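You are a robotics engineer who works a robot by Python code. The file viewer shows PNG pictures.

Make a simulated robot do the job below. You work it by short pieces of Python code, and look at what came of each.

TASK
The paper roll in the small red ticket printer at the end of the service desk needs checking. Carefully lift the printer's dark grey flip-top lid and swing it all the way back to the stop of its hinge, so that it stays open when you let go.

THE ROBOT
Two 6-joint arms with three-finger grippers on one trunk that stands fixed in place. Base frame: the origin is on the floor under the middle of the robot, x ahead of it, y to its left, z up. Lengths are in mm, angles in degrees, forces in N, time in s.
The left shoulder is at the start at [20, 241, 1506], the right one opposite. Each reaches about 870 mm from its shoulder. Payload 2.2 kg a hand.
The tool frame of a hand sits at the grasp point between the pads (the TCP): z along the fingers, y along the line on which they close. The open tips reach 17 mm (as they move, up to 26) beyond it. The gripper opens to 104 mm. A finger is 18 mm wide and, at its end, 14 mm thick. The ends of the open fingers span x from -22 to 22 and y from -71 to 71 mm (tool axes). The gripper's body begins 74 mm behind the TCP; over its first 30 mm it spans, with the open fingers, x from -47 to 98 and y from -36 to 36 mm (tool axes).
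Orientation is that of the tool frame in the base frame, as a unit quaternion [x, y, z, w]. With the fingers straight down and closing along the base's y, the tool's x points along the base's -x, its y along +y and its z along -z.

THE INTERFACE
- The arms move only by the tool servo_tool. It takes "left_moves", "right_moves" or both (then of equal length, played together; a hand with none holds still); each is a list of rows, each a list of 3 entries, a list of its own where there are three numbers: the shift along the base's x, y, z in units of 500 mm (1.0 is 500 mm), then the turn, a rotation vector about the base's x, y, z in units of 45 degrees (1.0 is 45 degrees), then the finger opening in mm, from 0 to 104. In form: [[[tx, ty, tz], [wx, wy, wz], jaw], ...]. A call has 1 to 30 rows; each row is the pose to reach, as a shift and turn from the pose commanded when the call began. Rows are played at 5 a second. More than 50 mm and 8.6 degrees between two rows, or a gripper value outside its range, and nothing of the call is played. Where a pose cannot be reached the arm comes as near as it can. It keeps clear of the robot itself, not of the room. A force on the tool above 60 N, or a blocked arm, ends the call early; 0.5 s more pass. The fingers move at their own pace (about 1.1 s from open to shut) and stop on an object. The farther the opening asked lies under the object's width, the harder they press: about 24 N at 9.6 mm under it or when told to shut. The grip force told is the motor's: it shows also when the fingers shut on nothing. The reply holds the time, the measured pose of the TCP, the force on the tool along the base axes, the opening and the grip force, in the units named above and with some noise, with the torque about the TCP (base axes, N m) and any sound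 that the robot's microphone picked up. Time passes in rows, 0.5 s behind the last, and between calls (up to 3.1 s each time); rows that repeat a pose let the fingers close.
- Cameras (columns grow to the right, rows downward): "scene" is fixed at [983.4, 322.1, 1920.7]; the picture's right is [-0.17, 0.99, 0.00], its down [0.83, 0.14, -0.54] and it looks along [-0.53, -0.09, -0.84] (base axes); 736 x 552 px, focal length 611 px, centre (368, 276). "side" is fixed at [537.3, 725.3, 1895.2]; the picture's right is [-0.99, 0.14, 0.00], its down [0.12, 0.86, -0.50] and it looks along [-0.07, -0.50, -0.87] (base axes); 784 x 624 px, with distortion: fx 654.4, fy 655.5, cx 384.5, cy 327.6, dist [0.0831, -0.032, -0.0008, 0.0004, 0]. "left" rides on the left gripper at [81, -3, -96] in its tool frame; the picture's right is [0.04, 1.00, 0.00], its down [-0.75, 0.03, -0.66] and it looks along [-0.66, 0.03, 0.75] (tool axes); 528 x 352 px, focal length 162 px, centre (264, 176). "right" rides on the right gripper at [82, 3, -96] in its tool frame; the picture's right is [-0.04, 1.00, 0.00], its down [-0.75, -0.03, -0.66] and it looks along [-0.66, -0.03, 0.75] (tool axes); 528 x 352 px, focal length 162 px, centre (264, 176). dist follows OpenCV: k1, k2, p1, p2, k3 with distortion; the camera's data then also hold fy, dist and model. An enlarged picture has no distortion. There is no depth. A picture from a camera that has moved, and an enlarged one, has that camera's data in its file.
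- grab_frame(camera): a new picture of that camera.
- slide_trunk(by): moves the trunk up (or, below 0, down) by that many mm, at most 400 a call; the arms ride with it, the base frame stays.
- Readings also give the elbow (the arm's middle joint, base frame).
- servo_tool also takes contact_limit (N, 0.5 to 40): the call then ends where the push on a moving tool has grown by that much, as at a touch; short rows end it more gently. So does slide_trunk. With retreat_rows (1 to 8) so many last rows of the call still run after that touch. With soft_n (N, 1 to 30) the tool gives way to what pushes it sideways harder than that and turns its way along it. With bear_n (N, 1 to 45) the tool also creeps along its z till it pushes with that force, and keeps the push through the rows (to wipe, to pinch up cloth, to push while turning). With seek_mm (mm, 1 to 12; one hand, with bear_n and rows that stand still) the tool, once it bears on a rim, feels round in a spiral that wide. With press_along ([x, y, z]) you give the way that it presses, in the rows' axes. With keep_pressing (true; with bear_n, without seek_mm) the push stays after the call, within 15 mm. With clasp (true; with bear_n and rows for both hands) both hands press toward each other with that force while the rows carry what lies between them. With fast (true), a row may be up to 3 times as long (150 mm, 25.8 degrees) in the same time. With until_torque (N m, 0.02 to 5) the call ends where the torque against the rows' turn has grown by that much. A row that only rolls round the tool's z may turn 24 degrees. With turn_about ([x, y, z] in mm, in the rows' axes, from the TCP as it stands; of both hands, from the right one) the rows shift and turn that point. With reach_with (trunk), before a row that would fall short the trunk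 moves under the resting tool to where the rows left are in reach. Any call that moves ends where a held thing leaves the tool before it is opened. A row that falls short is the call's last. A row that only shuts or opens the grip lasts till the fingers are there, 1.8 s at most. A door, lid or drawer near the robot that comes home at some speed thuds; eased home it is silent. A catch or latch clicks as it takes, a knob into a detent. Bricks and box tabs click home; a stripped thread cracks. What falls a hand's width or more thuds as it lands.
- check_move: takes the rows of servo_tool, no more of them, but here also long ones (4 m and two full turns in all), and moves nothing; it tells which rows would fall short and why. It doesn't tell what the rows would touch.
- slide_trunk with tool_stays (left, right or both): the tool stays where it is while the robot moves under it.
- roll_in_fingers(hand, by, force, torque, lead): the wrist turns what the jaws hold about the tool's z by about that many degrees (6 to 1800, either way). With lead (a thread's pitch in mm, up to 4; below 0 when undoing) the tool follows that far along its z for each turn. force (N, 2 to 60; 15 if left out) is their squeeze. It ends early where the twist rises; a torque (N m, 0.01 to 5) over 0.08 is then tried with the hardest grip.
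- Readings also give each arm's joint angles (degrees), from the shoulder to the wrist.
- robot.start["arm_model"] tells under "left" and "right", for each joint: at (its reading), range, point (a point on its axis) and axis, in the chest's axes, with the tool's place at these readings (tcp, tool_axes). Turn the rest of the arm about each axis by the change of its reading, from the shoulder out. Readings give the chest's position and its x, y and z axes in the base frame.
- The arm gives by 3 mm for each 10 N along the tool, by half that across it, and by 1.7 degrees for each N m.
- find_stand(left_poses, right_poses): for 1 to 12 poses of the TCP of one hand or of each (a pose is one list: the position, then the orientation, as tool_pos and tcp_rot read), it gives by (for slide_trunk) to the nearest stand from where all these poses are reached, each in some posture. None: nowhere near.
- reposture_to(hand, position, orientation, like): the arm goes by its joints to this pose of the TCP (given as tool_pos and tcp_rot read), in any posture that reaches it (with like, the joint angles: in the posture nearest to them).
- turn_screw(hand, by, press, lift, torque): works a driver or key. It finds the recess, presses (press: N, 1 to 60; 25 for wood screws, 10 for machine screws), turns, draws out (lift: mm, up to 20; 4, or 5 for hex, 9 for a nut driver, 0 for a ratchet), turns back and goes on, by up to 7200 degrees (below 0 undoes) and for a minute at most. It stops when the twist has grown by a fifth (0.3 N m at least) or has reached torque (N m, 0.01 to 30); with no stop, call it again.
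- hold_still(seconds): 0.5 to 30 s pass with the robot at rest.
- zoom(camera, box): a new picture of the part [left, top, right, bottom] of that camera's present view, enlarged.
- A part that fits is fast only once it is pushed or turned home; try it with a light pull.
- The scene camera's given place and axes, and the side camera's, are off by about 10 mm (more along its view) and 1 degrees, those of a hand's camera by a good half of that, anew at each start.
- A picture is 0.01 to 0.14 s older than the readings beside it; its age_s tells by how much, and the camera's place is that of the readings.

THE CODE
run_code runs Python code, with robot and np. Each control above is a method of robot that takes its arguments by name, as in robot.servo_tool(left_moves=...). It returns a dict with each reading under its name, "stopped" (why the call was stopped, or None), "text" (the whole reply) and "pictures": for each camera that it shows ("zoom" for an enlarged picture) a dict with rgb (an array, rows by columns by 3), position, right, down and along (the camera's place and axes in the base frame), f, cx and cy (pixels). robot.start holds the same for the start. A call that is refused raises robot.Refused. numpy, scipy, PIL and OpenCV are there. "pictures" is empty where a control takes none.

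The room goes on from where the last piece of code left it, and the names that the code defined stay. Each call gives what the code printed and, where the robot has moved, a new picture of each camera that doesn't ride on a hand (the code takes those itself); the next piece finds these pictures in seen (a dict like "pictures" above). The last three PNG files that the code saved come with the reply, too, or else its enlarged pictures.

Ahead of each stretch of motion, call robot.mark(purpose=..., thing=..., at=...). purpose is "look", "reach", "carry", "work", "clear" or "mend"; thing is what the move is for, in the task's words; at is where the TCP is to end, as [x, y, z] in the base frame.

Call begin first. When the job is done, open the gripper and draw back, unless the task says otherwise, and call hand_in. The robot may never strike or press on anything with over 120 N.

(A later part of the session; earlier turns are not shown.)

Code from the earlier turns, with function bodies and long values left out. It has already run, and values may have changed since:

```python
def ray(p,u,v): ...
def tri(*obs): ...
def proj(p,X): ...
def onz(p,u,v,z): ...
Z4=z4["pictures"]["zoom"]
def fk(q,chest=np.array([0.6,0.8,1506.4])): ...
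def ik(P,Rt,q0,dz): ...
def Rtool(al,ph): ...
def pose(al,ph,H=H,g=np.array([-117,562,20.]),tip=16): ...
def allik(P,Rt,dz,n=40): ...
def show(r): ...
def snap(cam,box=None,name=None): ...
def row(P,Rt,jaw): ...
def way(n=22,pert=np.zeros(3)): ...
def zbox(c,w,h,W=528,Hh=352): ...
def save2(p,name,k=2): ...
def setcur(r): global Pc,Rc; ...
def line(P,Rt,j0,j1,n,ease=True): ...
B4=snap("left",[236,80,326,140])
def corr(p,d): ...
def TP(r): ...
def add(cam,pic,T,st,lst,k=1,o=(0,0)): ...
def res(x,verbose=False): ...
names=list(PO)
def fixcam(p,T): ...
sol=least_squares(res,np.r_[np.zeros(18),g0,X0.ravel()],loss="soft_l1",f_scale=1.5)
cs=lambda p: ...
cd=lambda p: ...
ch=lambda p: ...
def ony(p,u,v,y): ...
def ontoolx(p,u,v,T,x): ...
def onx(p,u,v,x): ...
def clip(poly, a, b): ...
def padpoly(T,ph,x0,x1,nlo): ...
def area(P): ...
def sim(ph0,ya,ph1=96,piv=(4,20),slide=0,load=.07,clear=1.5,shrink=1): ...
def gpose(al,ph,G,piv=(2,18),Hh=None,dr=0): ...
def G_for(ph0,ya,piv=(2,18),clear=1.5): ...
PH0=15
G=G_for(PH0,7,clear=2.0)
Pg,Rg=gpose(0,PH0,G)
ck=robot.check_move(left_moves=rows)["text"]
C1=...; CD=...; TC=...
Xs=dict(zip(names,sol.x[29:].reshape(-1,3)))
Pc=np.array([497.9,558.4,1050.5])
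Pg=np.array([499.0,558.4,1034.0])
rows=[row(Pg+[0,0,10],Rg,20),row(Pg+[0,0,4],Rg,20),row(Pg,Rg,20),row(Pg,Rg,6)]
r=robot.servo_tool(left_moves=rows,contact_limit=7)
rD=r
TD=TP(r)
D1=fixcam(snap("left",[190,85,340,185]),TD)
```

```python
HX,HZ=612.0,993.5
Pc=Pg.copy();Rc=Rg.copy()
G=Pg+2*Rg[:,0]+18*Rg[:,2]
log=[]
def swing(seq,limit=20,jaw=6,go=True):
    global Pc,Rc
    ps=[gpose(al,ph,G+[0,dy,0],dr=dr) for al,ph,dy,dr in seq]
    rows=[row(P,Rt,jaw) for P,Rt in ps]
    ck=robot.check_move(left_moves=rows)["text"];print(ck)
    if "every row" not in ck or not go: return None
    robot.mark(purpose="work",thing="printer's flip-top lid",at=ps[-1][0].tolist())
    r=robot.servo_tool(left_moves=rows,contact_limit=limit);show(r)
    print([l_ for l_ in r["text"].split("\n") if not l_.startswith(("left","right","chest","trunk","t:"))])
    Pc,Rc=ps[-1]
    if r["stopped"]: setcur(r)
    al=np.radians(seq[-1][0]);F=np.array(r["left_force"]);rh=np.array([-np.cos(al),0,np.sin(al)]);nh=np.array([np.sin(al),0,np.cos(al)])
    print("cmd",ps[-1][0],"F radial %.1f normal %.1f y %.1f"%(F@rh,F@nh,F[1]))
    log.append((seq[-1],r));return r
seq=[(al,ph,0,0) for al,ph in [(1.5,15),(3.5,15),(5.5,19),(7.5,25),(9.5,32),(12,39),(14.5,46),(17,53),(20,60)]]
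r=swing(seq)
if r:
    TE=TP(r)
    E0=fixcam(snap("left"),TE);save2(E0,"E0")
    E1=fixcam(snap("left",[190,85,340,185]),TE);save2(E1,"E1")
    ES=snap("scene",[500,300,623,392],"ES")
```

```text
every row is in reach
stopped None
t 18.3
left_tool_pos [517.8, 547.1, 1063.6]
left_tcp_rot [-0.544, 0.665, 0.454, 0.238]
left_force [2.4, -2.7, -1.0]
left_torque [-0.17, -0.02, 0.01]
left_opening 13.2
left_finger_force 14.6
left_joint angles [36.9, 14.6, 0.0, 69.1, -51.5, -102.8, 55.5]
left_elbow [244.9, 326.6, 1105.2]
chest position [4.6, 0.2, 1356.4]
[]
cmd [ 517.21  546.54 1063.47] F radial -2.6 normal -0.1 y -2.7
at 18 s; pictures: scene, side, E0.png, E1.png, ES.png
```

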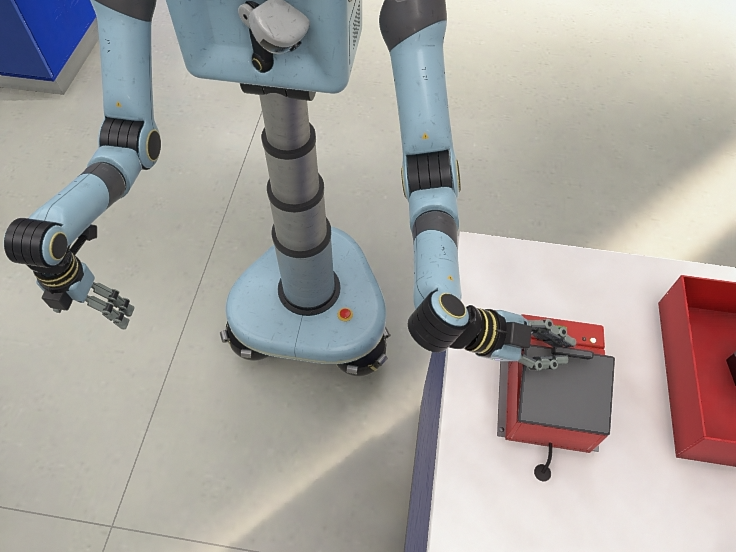

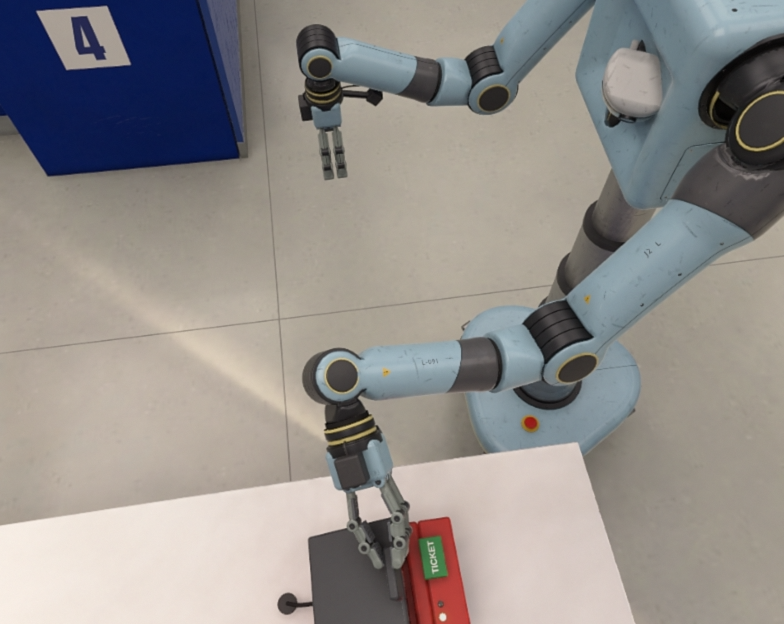

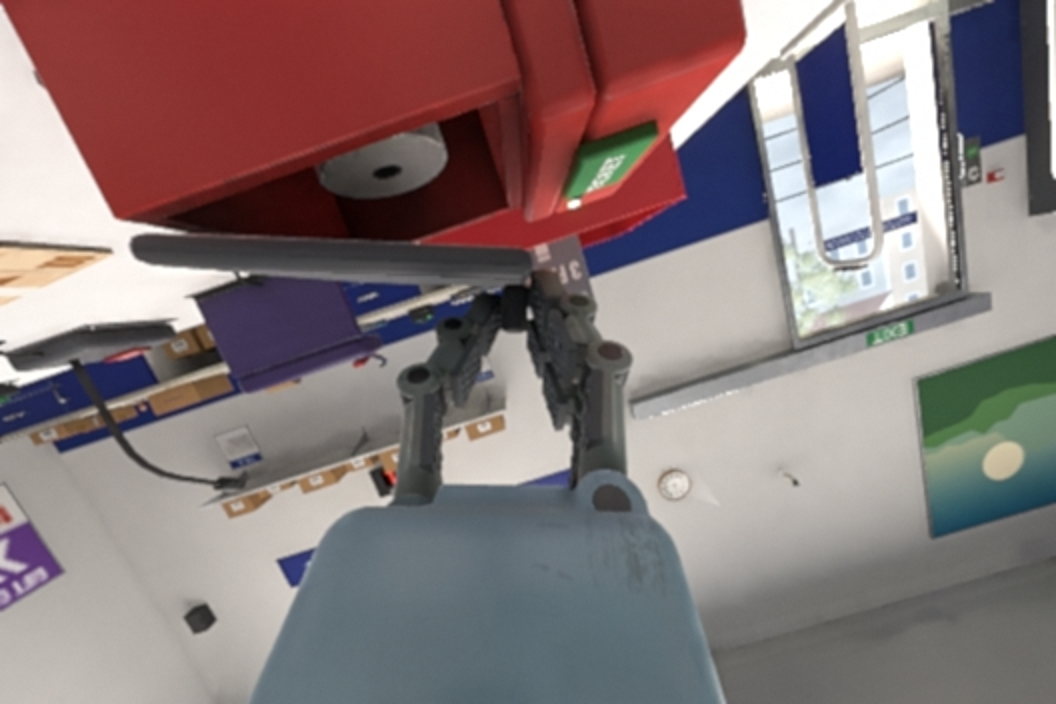

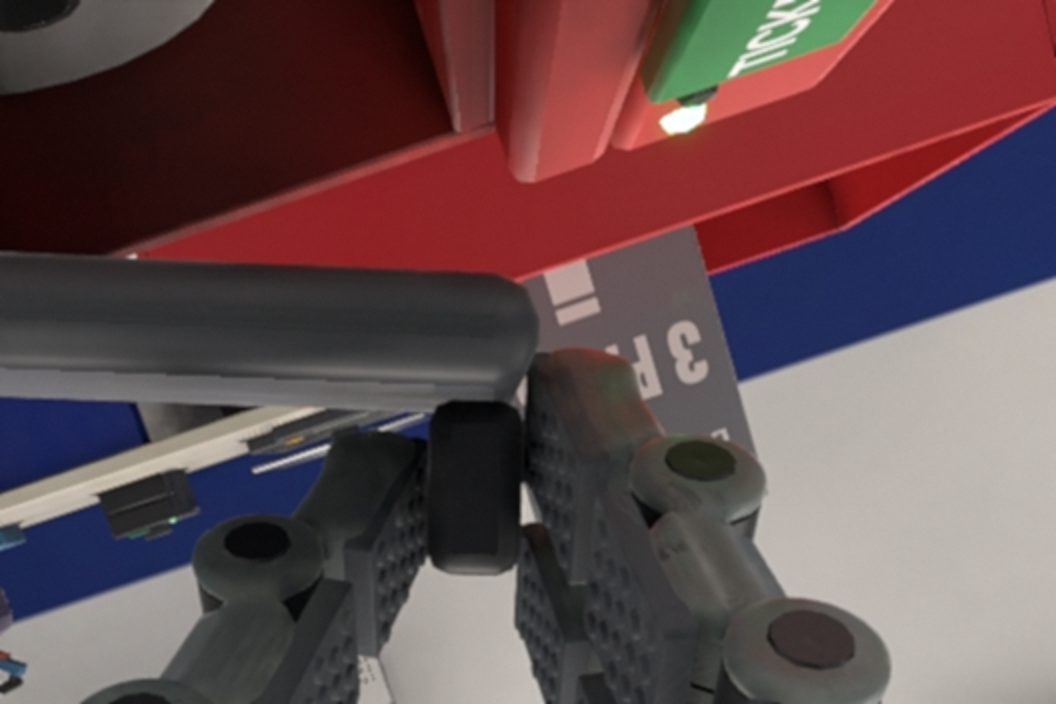

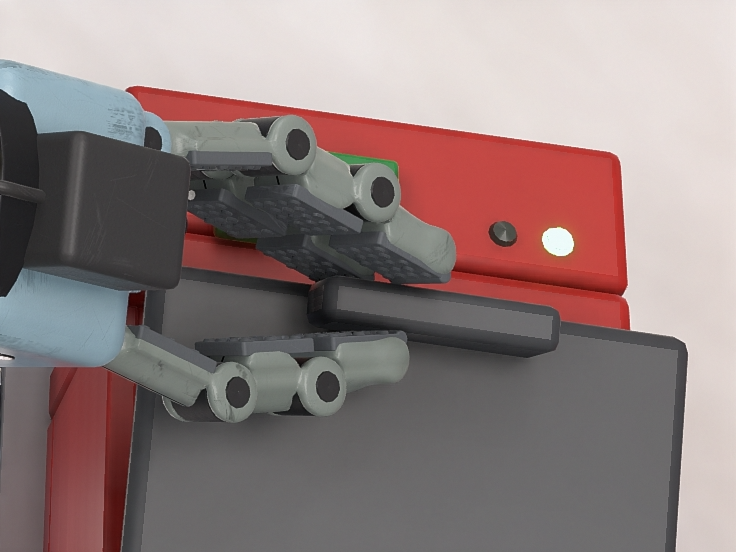

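```python
a=ony(ch(E1),473/2,573/2,551);b=ony(ch(E1),477/2,401/2,551)
print("rib top",a,"base",b,"tool",TE[1].T@(a-TE[0]),TE[1].T@(b-TE[0]))
print("lid back",ony(ch(E0),131/2,246/2,510),"front",ony(ch(E1),538/2,325/2,511), "led",proj(ch(E1),Xs["led"])*2)
robot.mark(purpose="work",thing="printer's flip-top lid",at=Pc.tolist())
r=robot.slide_trunk(by=-105,tool_stays="left");print(r["text"]);rF=r;TF=TP(r)
F1=fixcam(snap("left",[190,85,340,185]),TF);save2(F1,"F1")
```

```text
rib top [ 516.4  551.  1060.2] base [ 509.3  551.  1040.3] tool [1.19 0.13 5.22] [19.4  -0.06 15.93]
lid back [611.9 510.  996.8] front [ 502.1  511.  1037. ] led [685.55 110.08]
t: 20.6
left_tool_pos: [518.2, 547.0, 1064.1]
left_tcp_rot: [-0.542, 0.665, 0.456, 0.236]
left_force: [1.9, -1.5, -3.4]
left_torque: [-0.2, 0.13, -0.08]
left_opening: 13.2
left_finger_force: 14.6
left_joint angles: [43.7, 16.5, 0.0, 79.5, -54.4, -110.7, 41.2]
left_elbow: [271.1, 338.8, 1021.2]
right_tool_pos: [512.3, -241.6, 844.6]
right_tcp_rot: [0.0, 1.0, -0.002, -0.016]
right_force: [-0.1, 0.3, 0.3]
right_torque: [-0.02, -0.01, 0.0]
right_opening: 103.9
right_finger_force: 0.1
right_joint angles: [29.6, -0.1, 0.0, 85.9, -0.4, -115.1, -0.1]
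right_elbow: [214.1, -241.6, 960.6]
trunk travel left (down, up): [-443.0, 299.0]
chest position: [10.0, 0.4, 1252.4]
chest axes: [[0.9993, -0.0001, -0.038], [0.0001, 1.0, 0.0001], [0.038, -0.0001, 0.9993]]
at 21 s; pictures: scene, side, F1.png
```

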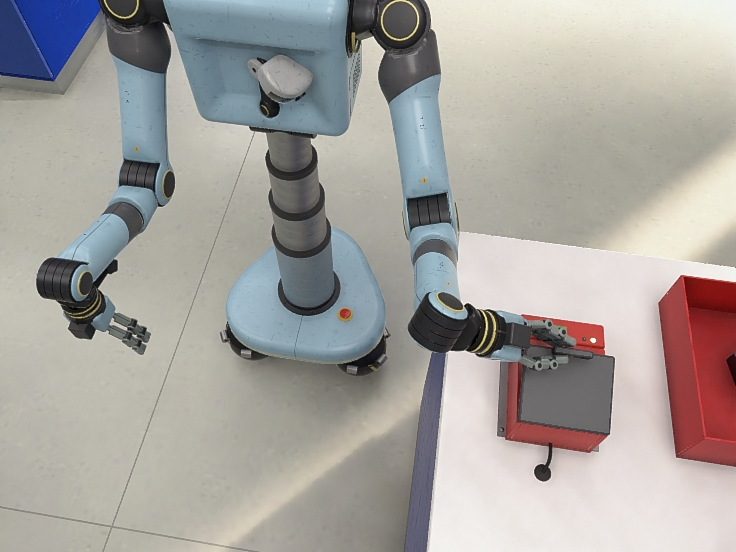

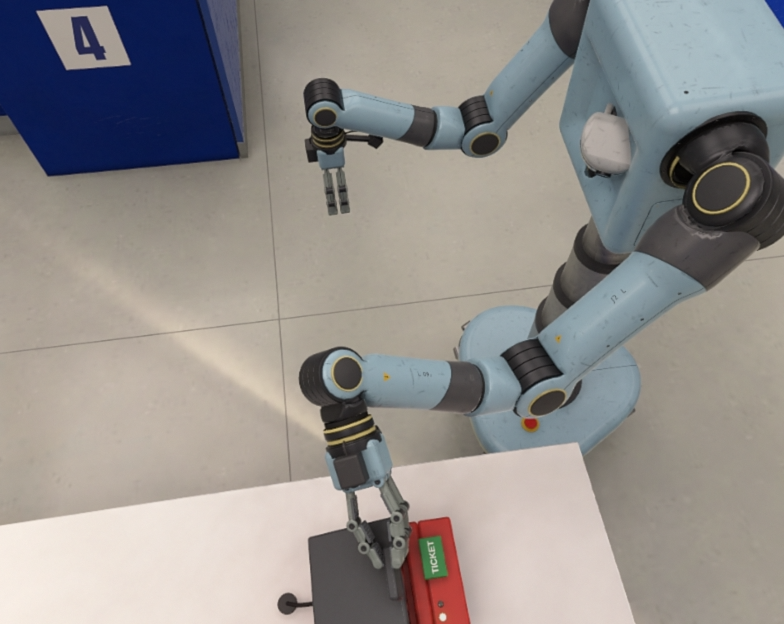

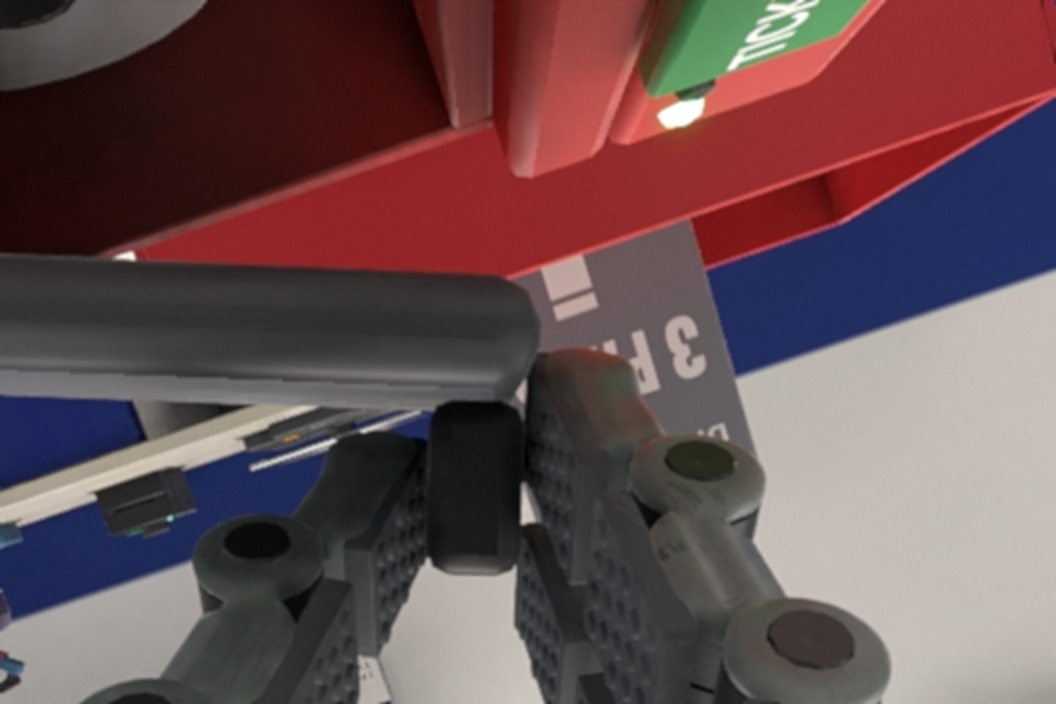

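```python
HZ=992.0
seq=[(al,ph,0,0) for al,ph in [(22,63.5),(25.5,69),(29.5,74.5),(34,79.5),(39,83.5),(44.5,86.5),(50,88.5),(55.5,89.5),(60,90)]]
r=swing(seq)
if r:
    TE=TP(r)
    E0=fixcam(snap("left"),TE);save2(E0,"E0")
    ED=snap("side",[290,470,421,574],"ED")
    ES=snap("scene",[500,330,650,442],"ES")
```

```text
every row is in reach
stopped None
t 24.0
left_tool_pos [578.3, 543.9, 1103.6]
left_tcp_rot [-0.186, 0.682, 0.684, 0.18]
left_force [0.1, -2.1, 0.0]
left_torque [-0.05, -0.04, 0.04]
left_opening 13.2
left_finger_force 14.2
left_joint angles [43.2, 10.8, 0.0, 70.0, -79.9, -86.7, 8.6]
left_elbow [272.7, 303.6, 1016.9]
chest position [9.6, 0.4, 1252.3]
[]
cmd [ 578.1   543.13 1102.91] F radial -0.1 normal 0.1 y -2.1
at 24 s; pictures: scene, side, E0.png, ED.png, ES.png
```

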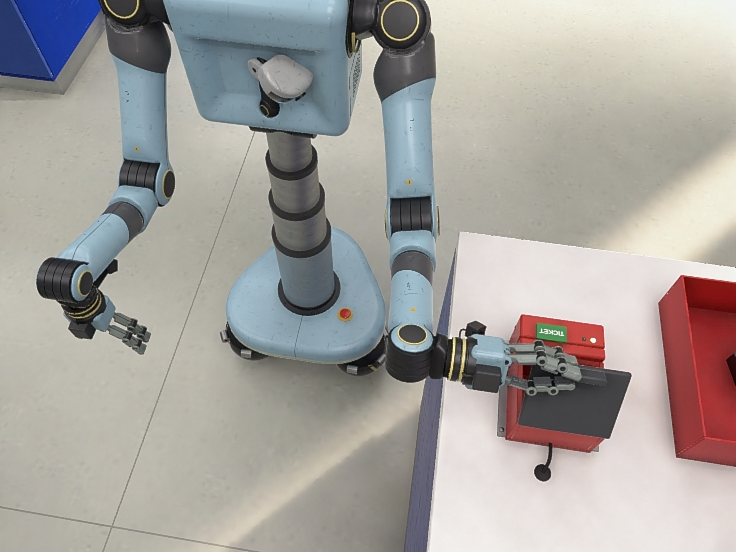

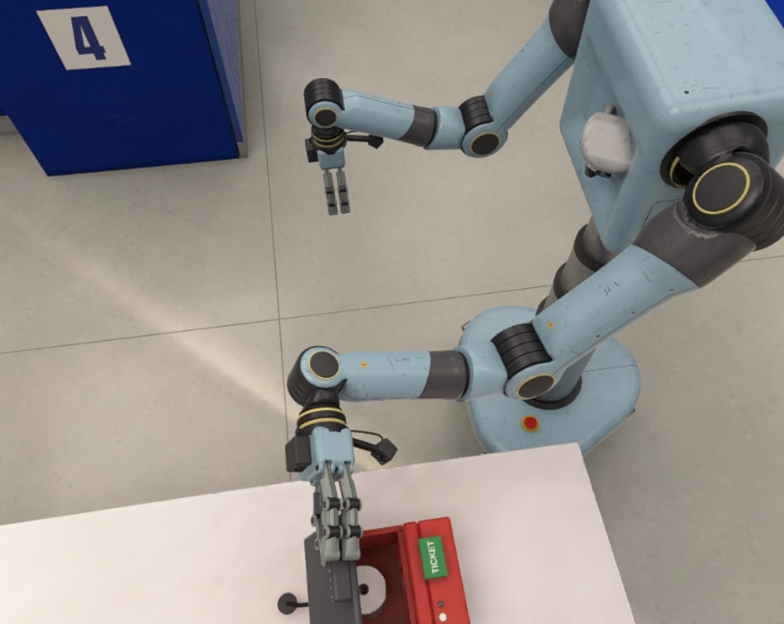

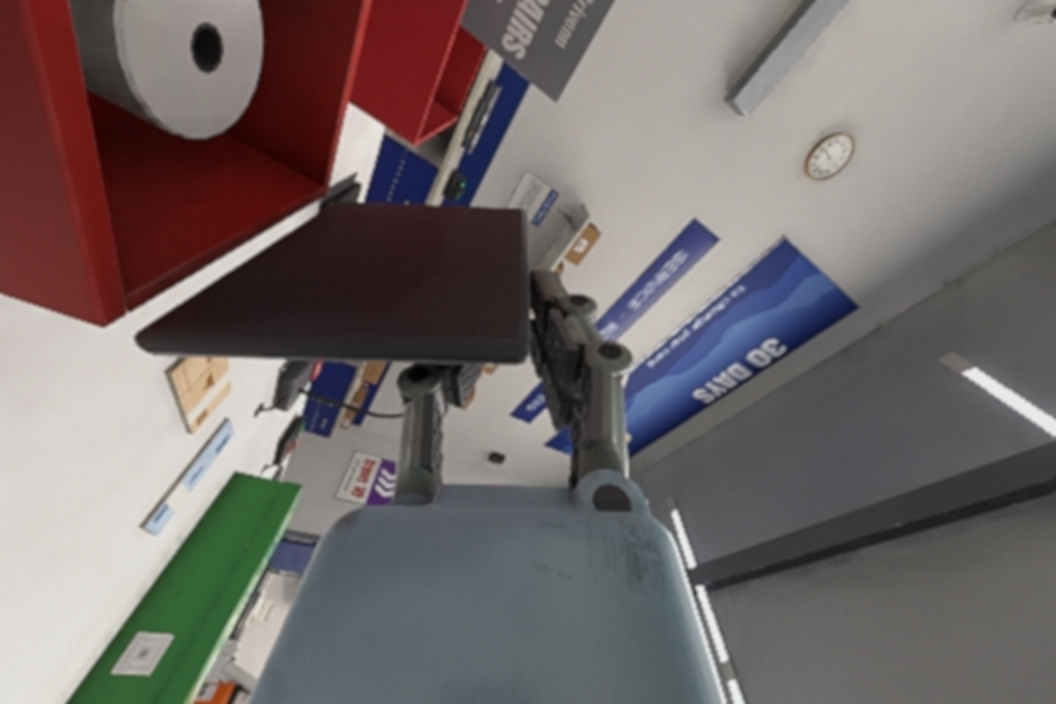

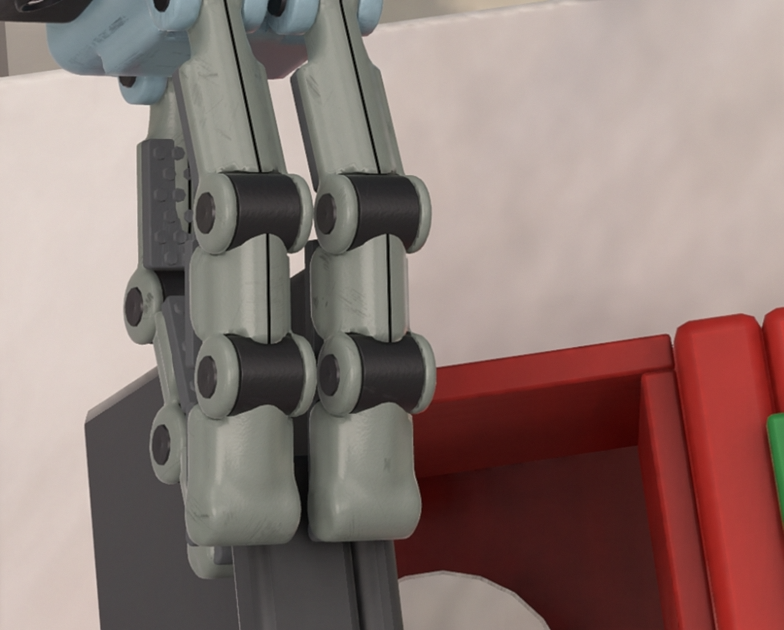

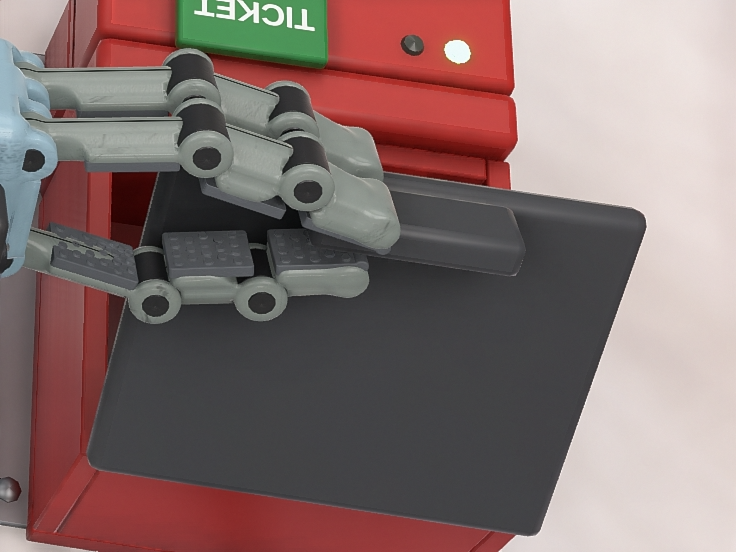

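```python
for nm,(u,v,y) in dict(top_front=(500,363,510.5),top_back=(160,353,510.5),under_far_front=(515,209,647),under_far_back=(335,203,647),back=(136,338,510.5)).items():
    a=ony(ch(E0),u/2,v/2,y);print(nm,a,TE[1].T@(a-TE[0]))
for ph in (90,92,94,96):
    als=list(range(96,130,2))
    print(ph,robot.check_move(left_moves=[row(*gpose(al,ph,G),6) for al in [70,80,90]+als])["text"][:220])
```

```text
top_front [ 564.3  510.5 1091.3] [ 18.52  -3.49 -33.28]
top_back [ 615.7  510.5 1001.7] [  18.81 -106.78  -33.79]
under_far_front [ 558.6  647.  1089.4] [ 23.39  -2.96 103.26]
under_far_back [614.9 647.  994.1] [  22.28 -113.64  102.71]
back [612.3 510.5 996.3] [  24.45 -109.76  -33.76]
90 left hand would fall short: row 10, 11, 12, 13, 14, 15, 16, 17, 18, 19, 20 (row 10: the arm is stretched; short by 4.0 mm and 2.0 degrees; the last pose is in reach with the trunk moved by -150.0 mm; with reach_with the 
92 left hand would fall short: row 12, 13, 14, 15, 16, 17, 18, 19, 20 (row 12: the arm is stretched; short by 4.0 mm and 2.0 degrees; the last pose is in reach with the trunk moved by -100.0 mm; with reach_with the robot lo
94 left hand would fall short: row 14, 15, 16, 17, 18, 19, 20 (row 14: the arm is stretched; short by 3.0 mm and 1.0 degrees; the last pose is in reach with the trunk moved by -100.0 mm; with reach_with the robot looks for 
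96 left hand would fall short: row 16, 17, 18, 19, 20 (row 16: the arm is stretched; short by 4.0 mm and 1.0 degrees; the last pose is in reach with the trunk moved by -50.0 mm; with reach_with the robot looks for a place f
at 24 s; pictures: scene, side
```

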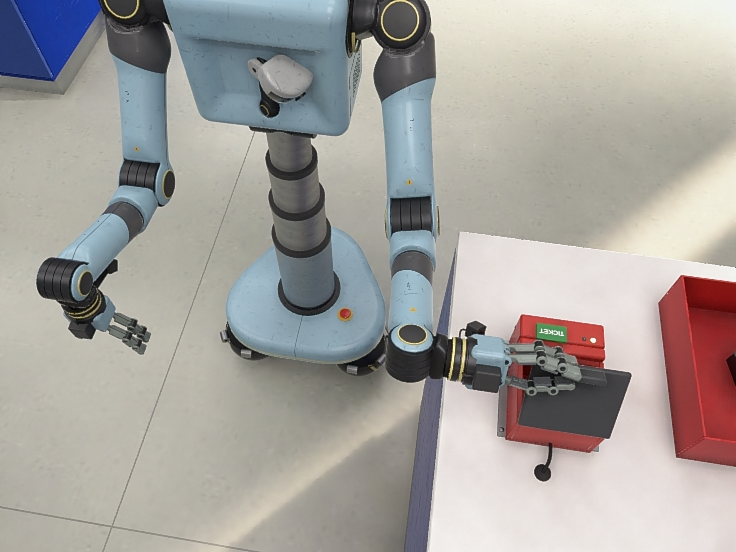

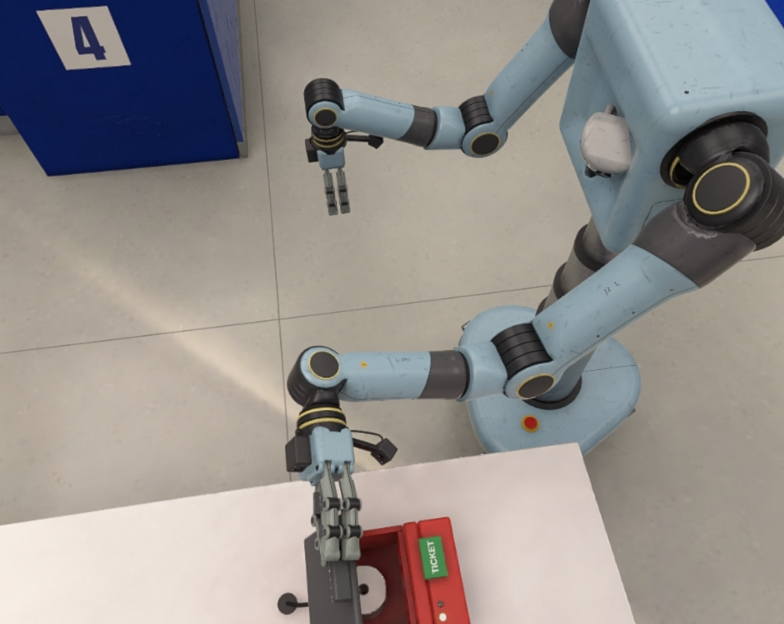

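```python
seq=[(al,ph,-0.4,0) for al,ph in [(63,90.4),(67.5,91),(72.5,91.6),(77.5,92.2),(82,92.7),(86,93.1),(89.5,93.5),(92,93.5),(94,93.5)]]
r=swing(seq,limit=9)
if r and not r["stopped"] and np.linalg.norm(r["left_force"])<5:
    seq=[(al,93.5,-0.4,0) for al in np.linspace(94,112,31)[1:]]
    r=swing(seq,limit=3)
TE=TP(r)
E0=fixcam(snap("left"),TE);save2(E0,"E0")
ED=snap("side",[200,470,394,624],"ED")
ES=snap("scene",[490,340,660,468],"ES")
```

```text
every row is in reach
stopped None
t 27.1
left_tool_pos [644.2, 543.3, 1105.7]
left_tcp_rot [0.042, 0.704, 0.708, -0.004]
left_force [2.1, 0.2, 4.1]
left_torque [0.06, -0.15, 0.0]
left_opening 13.2
left_finger_force 14.0
left_joint angles [55.0, 9.1, 0.0, 48.6, -82.7, -80.9, -15.5]
left_elbow [316.7, 296.1, 1067.4]
chest position [9.5, 0.1, 1252.3]
[]
cmd [ 644.81  542.64 1102.98] F radial 4.2 normal 1.8 y 0.2
every row is in reach
stopped stopped in row 9 (left hand): the force on the tool changed by as much as was asked; the commanded pose now lies on the row's line, as far along as the tool got
t 29.4
left_tool_pos [653.9, 543.0, 1102.6]
left_tcp_rot [0.07, 0.702, 0.708, -0.027]
left_force [3.2, 1.5, 4.5]
left_torque [0.02, -0.2, -0.07]
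left_opening 13.2
left_finger_force 14.1
left_joint angles [57.1, 8.8, 0.0, 44.1, -83.5, -80.2, -17.4]
left_elbow [326.1, 294.1, 1081.3]
chest position [9.6, 0.4, 1252.3]
["stopped in row 9 (left hand): the force on the tool changed by as much as was asked; the commanded pose now lies on the row's line, as far along as the tool got"]
cmd [ 677.5   542.64 1087.41] F radial 5.4 normal 1.3 y 1.5
at 29 s; pictures: scene, side, E0.png, ED.png, ES.png
```

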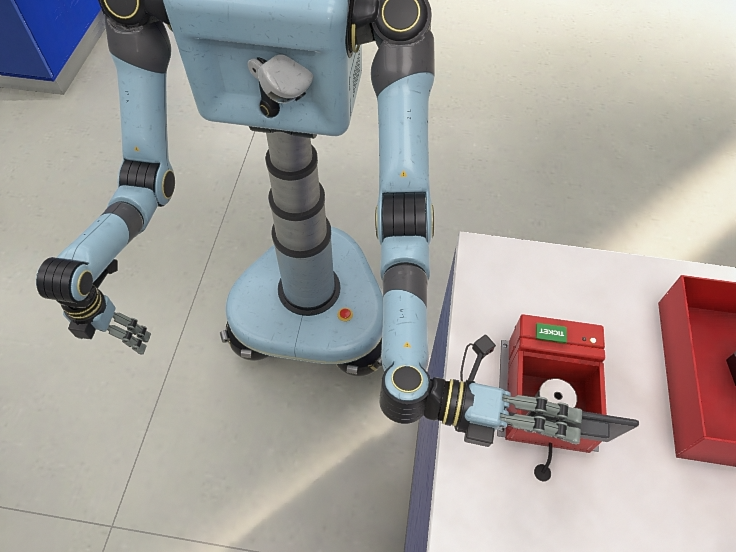

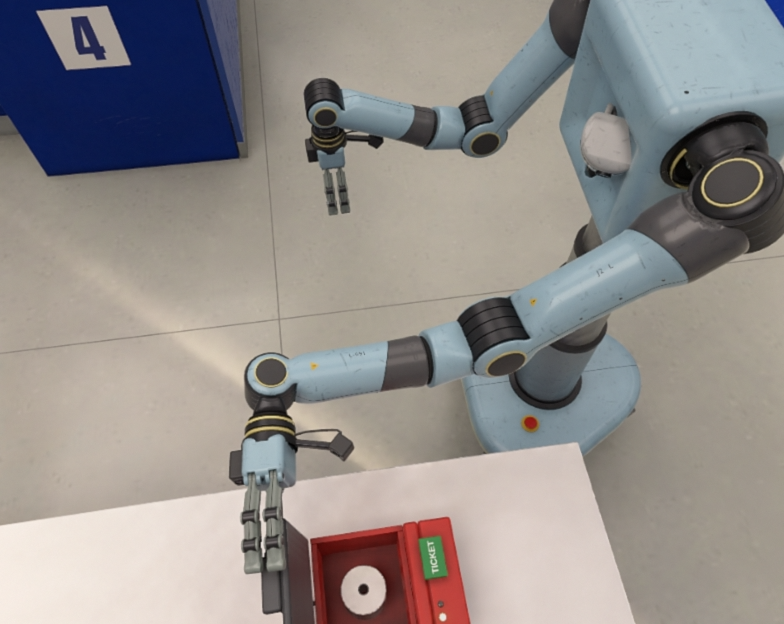

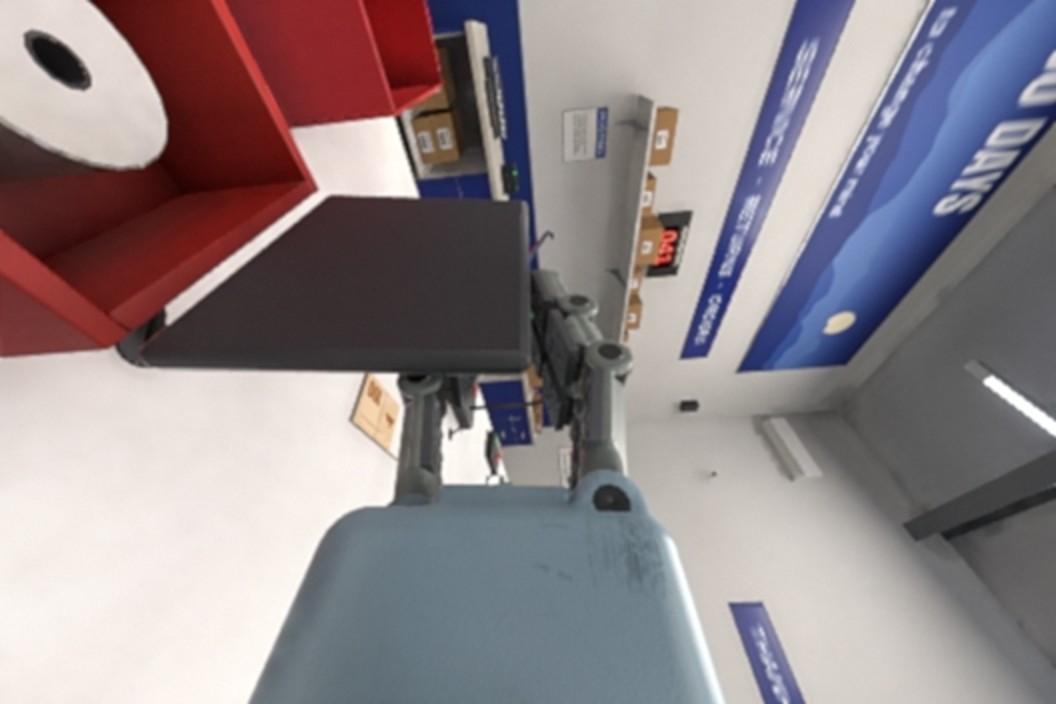

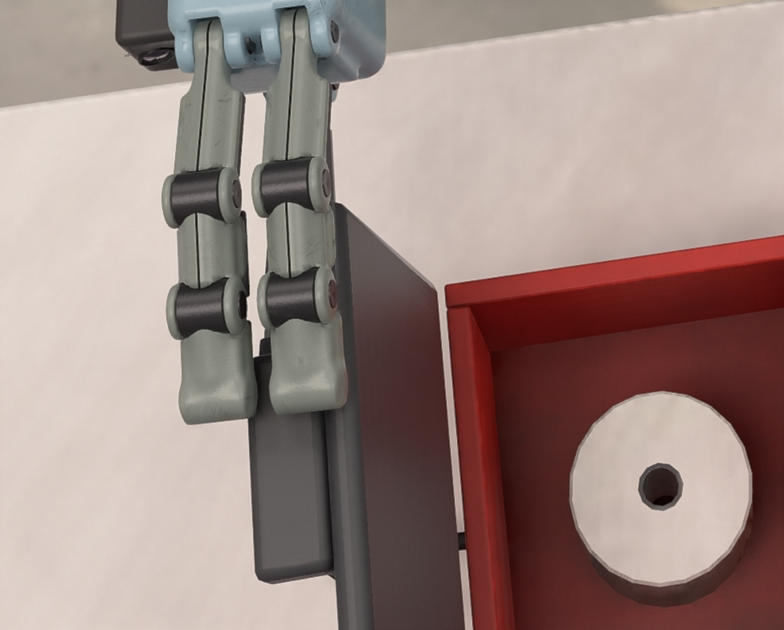

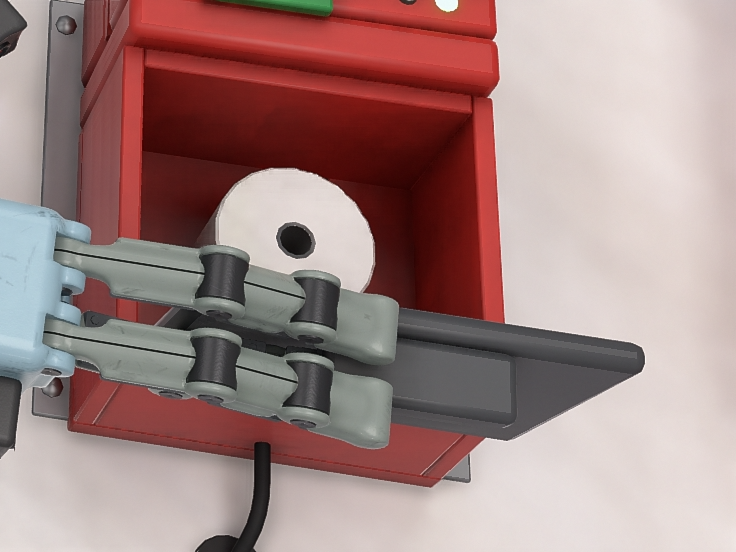

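```python
data=[rD]+[x[1] for x in log]
A_=[];b_=[]
for rr_ in data:
    P,Rt=TP(rr_);g_=P+2*Rt[:,0]+18*Rt[:,2];al=np.arctan2(Rt[2,1],-Rt[0,1])
    rh=np.array([-np.cos(al),0,np.sin(al)]);nh=np.array([np.sin(al),0,np.cos(al)]);d=g_-[HX,0,HZ]
    F=np.array(rr_["left_force"]);My=np.cross((P-[HX,P[1],HZ])/1000,F)[1]+rr_["left_torque"][1]
    print("al %.1f"%np.degrees(al),g_,"r %.1f n %.1f rho %.1f"%(d@rh,d@nh,np.hypot(d[0],d[2])),"ang %.1f"%(np.degrees(np.arctan2(d[2],-d[0]))-np.degrees(np.arctan2(G[2]-HZ,HX-G[0]))),"Fr %.1f Fn %.1f hinge moment %.2f"%(F@rh,F@nh,My))
for nm,(u,v,y) in dict(top_front=(500,374,510.5),top_back=(160,367,510.5),under_far_front=(515,201,647),under_far_back=(332,196,647),back=(140,356,510.5)).items():
    a=ony(ch(E0),u/2,v/2,y);print(nm,a,TE[1].T@(a-TE[0]))
```

```text
al 0.2 [ 499.42  561.64 1015.6 ] r 112.7 n 23.1 rho 115.0 ang -0.2 Fr 0.6 Fn 0.3 hinge moment 0.05
al 20.2 [ 514.02  561.6  1053.43] r 113.1 n 23.9 rho 115.6 ang 20.0 Fr -2.6 Fn -0.1 hinge moment 0.06
al 60.0 [ 576.41  561.88 1102.61] r 113.6 n 24.5 rho 116.2 ang 60.1 Fr -0.0 Fn 0.1 hinge moment -0.03
al 93.7 [ 643.18  561.38 1105.9 ] r 115.7 n 23.7 rho 118.1 ang 93.3 Fr 4.2 Fn 1.8 hinge moment -0.04
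al 97.8 [ 653.02  561.09 1102.95] r 115.5 n 25.5 rho 118.3 ang 98.3 Fr 4.9 Fn 2.6 hinge moment -0.03
top_front [ 637.7  510.5 1100.8] [ 13.82  -3.58 -33.44]
top_back [623.3 510.5 996. ] [  13.69 -109.36  -34.77]
under_far_front [ 631.8  647.  1104. ] [ 28.29  -2.95 102.46]
under_far_back [618.2 647.  994.6] [  26.74 -113.17  101.15]
back [618.2 510.5 994.3] [  18.5  -111.74  -35.09]
at 29 s; pictures: none, as the robot has not moved
```

```python
Pc,Rc=gpose(98.5,93.5,G+[0,-.4,0])
HX,HZ=615.0,991.7
print(Pc,gpose(97.5,93.5,G,dr=-.7)[0])
for end in (113,112,111,110,109):
    seq=[(al,93.5,-0.2,-0.7) for al in np.linspace(97.5,end,27)[1:]]
    r2=swing(seq,limit=5.5)
    if r2: r=r2;break
def state(rr_):
    P,Rt=TP(rr_);g_=P+2*Rt[:,0]+18*Rt[:,2];al=np.arctan2(Rt[2,1],-Rt[0,1])
    rh=np.array([-np.cos(al),0,np.sin(al)]);nh=np.array([np.sin(al),0,np.cos(al)]);d=g_-[HX,0,HZ]
    F=np.array(rr_["left_force"]);My=np.cross((P-[HX,P[1],HZ])/1000,F)[1]+rr_["left_torque"][1]
    print("al %.1f"%np.degrees(al),g_,"rho %.1f"%np.hypot(d[0],d[2]),"ang %.1f"%(np.degrees(np.arctan2(d[2],-d[0]))-np.degrees(np.arctan2(G[2]-HZ,HX-G[0]))),"Fr %.1f Fn %.1f hinge moment %.2f"%(F@rh,F@nh,My))
state(r);TE=TP(r)
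E0=fixcam(snap("left"),TE);save2(E0,"E0")
ED=snap("side",[200,470,394,624],"ED")
ES=snap("scene",[490,360,660,488],"ES")
```

```text
[ 653.42  542.64 1100.06] [ 655.13  543.04 1102.71]
left hand would fall short: row 26 (row 26: the arm is stretched; short by 3.0 mm and 1.0 degrees; the last pose is in reach with the trunk moved by -50.0 mm; with reach_with the robot looks for a place from which the rows are in reach)
every row is in reach
stopped stopped in row 8 (left hand): the force on the tool changed by as much as was asked; the commanded pose now lies on the row's line, as far along as the tool got
t 31.5
left_tool_pos [659.2, 542.8, 1100.7]
left_tcp_rot [0.085, 0.706, 0.702, -0.045]
left_force [-2.9, -0.6, 0.4]
left_torque [0.0, -0.17, 0.11]
left_opening 13.2
left_finger_force 14.0
left_joint angles [59.4, 8.6, 0.0, 39.9, -83.4, -80.4, -18.3]
left_elbow [332.9, 291.9, 1091.2]
chest position [10.1, 0.2, 1251.4]
["stopped in row 8 (left hand): the force on the tool changed by as much as was asked; the commanded pose now lies on the row's line, as far along as the tool got"]
cmd [ 681.64  542.84 1089.13] F radial -0.7 normal -2.8 y -0.6
al 100.6 [ 658.24  560.88 1100.87] rho 117.4 ang 99.7 Fr -0.1 Fn -2.9 hinge moment -0.50
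at 32 s; pictures: scene, side, E0.png, ED.png, ES.png
```

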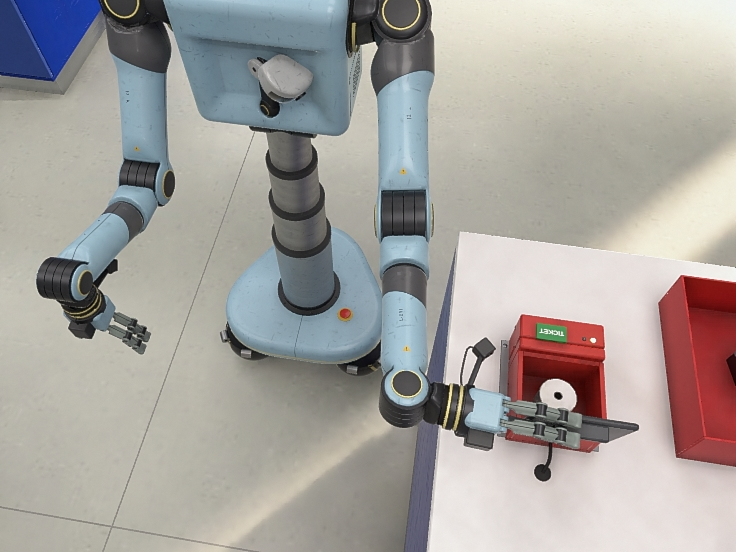

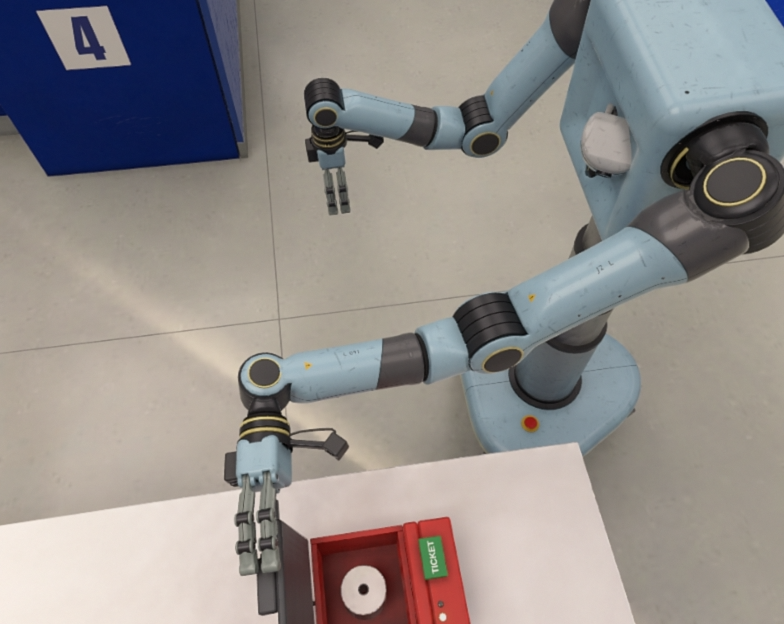

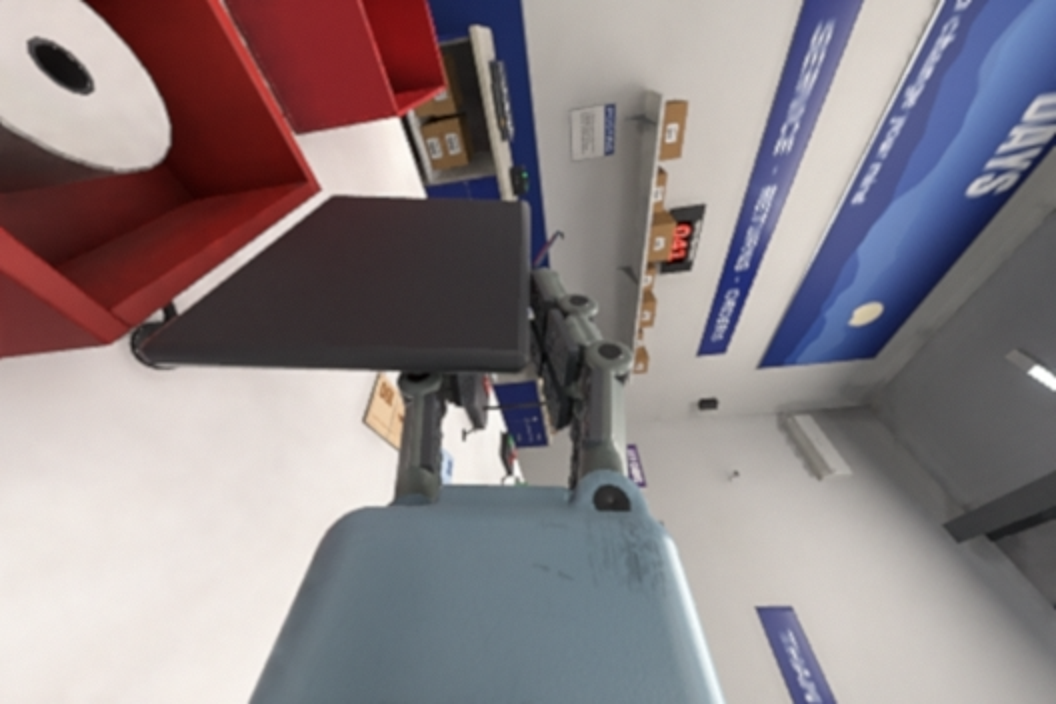

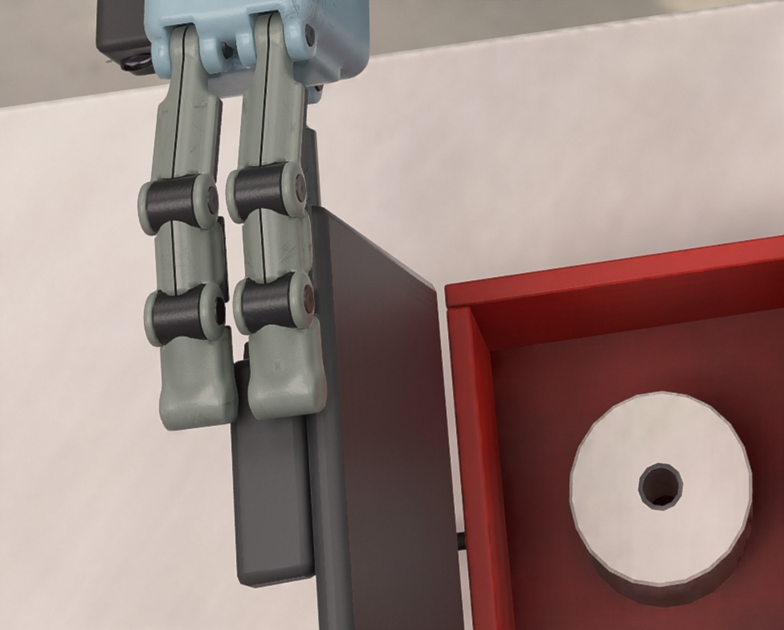

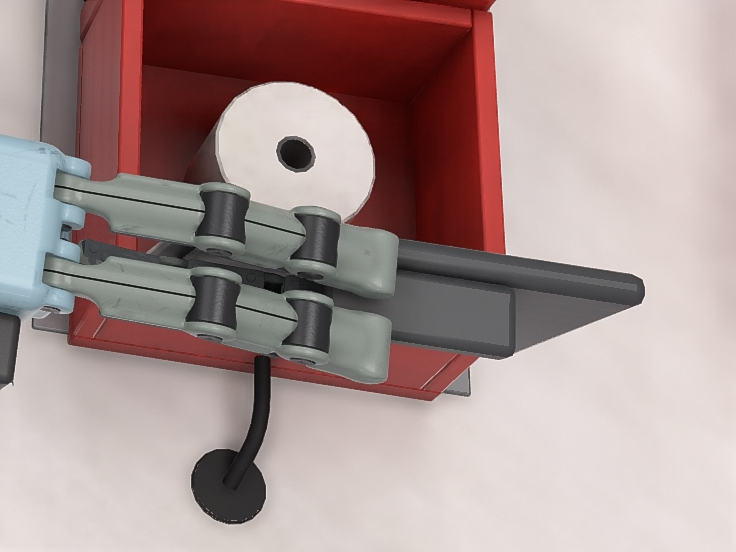

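```python
ED1,ES1=ED,ES
setcur(r)
robot.mark(purpose="clear",thing="printer's flip-top lid",at=Pc.tolist())
r=robot.servo_tool(left_moves=[[[0,0,0],[0,0,0],34.0]]);show(r);print(r["text"][-300:])
TE=TP(r)
E0=fixcam(snap("left"),TE);save2(E0,"E0")
ED=snap("side",[200,470,394,624],"ED")
ES=snap("scene",[490,360,660,488],"ES")
import cv2
def shift(a,b,box):
    x0,y0,x1,y1=box;ga=cv2.cvtColor(a["rgb"],cv2.COLOR_RGB2GRAY);gb=cv2.cvtColor(b["rgb"],cv2.COLOR_RGB2GRAY)
    m=cv2.matchTemplate(gb,ga[y0:y1,x0:x1],cv2.TM_CCOEFF_NORMED);_,v,_,p=cv2.minMaxLoc(m);return p[0]-x0,p[1]-y0,round(v,3)
print(shift(ED1,ED,(220,540,350,610)),shift(ES1,ES,(560,250,670,340)))
```

```text
stopped None
t 32.9
left_tool_pos [658.9, 543.3, 1099.7]
left_tcp_rot [0.092, 0.704, 0.703, -0.053]
left_force [-0.8, -0.5, 0.0]
left_torque [0.0, 0.03, -0.01]
left_opening 34.0
left_finger_force 0.1
left_joint angles [59.5, 8.5, 0.0, 39.6, -83.8, -80.4, -19.1]
left_elbow [332.9, 291.9, 1091.2]
chest position [10.6, 0.2, 1251.4]
.1, 0.0, 85.9, -0.4, -115.1, -0.1]
right_elbow: [214.1, -241.6, 960.6]
left joints allow a turn about the tool's z of: [150.0, -190.0]
trunk travel left (down, up): [-443.0, 299.0]
chest position: [10.6, 0.2, 1251.4]
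chest axes: [[0.9993, 0.0, -0.0376], [0.0, 1.0, -0.0001], [0.0376, 0.0001, 0.9993]]
(0, 0, 1.0) (0, 0, 1.0)
at 33 s; pictures: scene, side, E0.png, ED.png, ES.png
```

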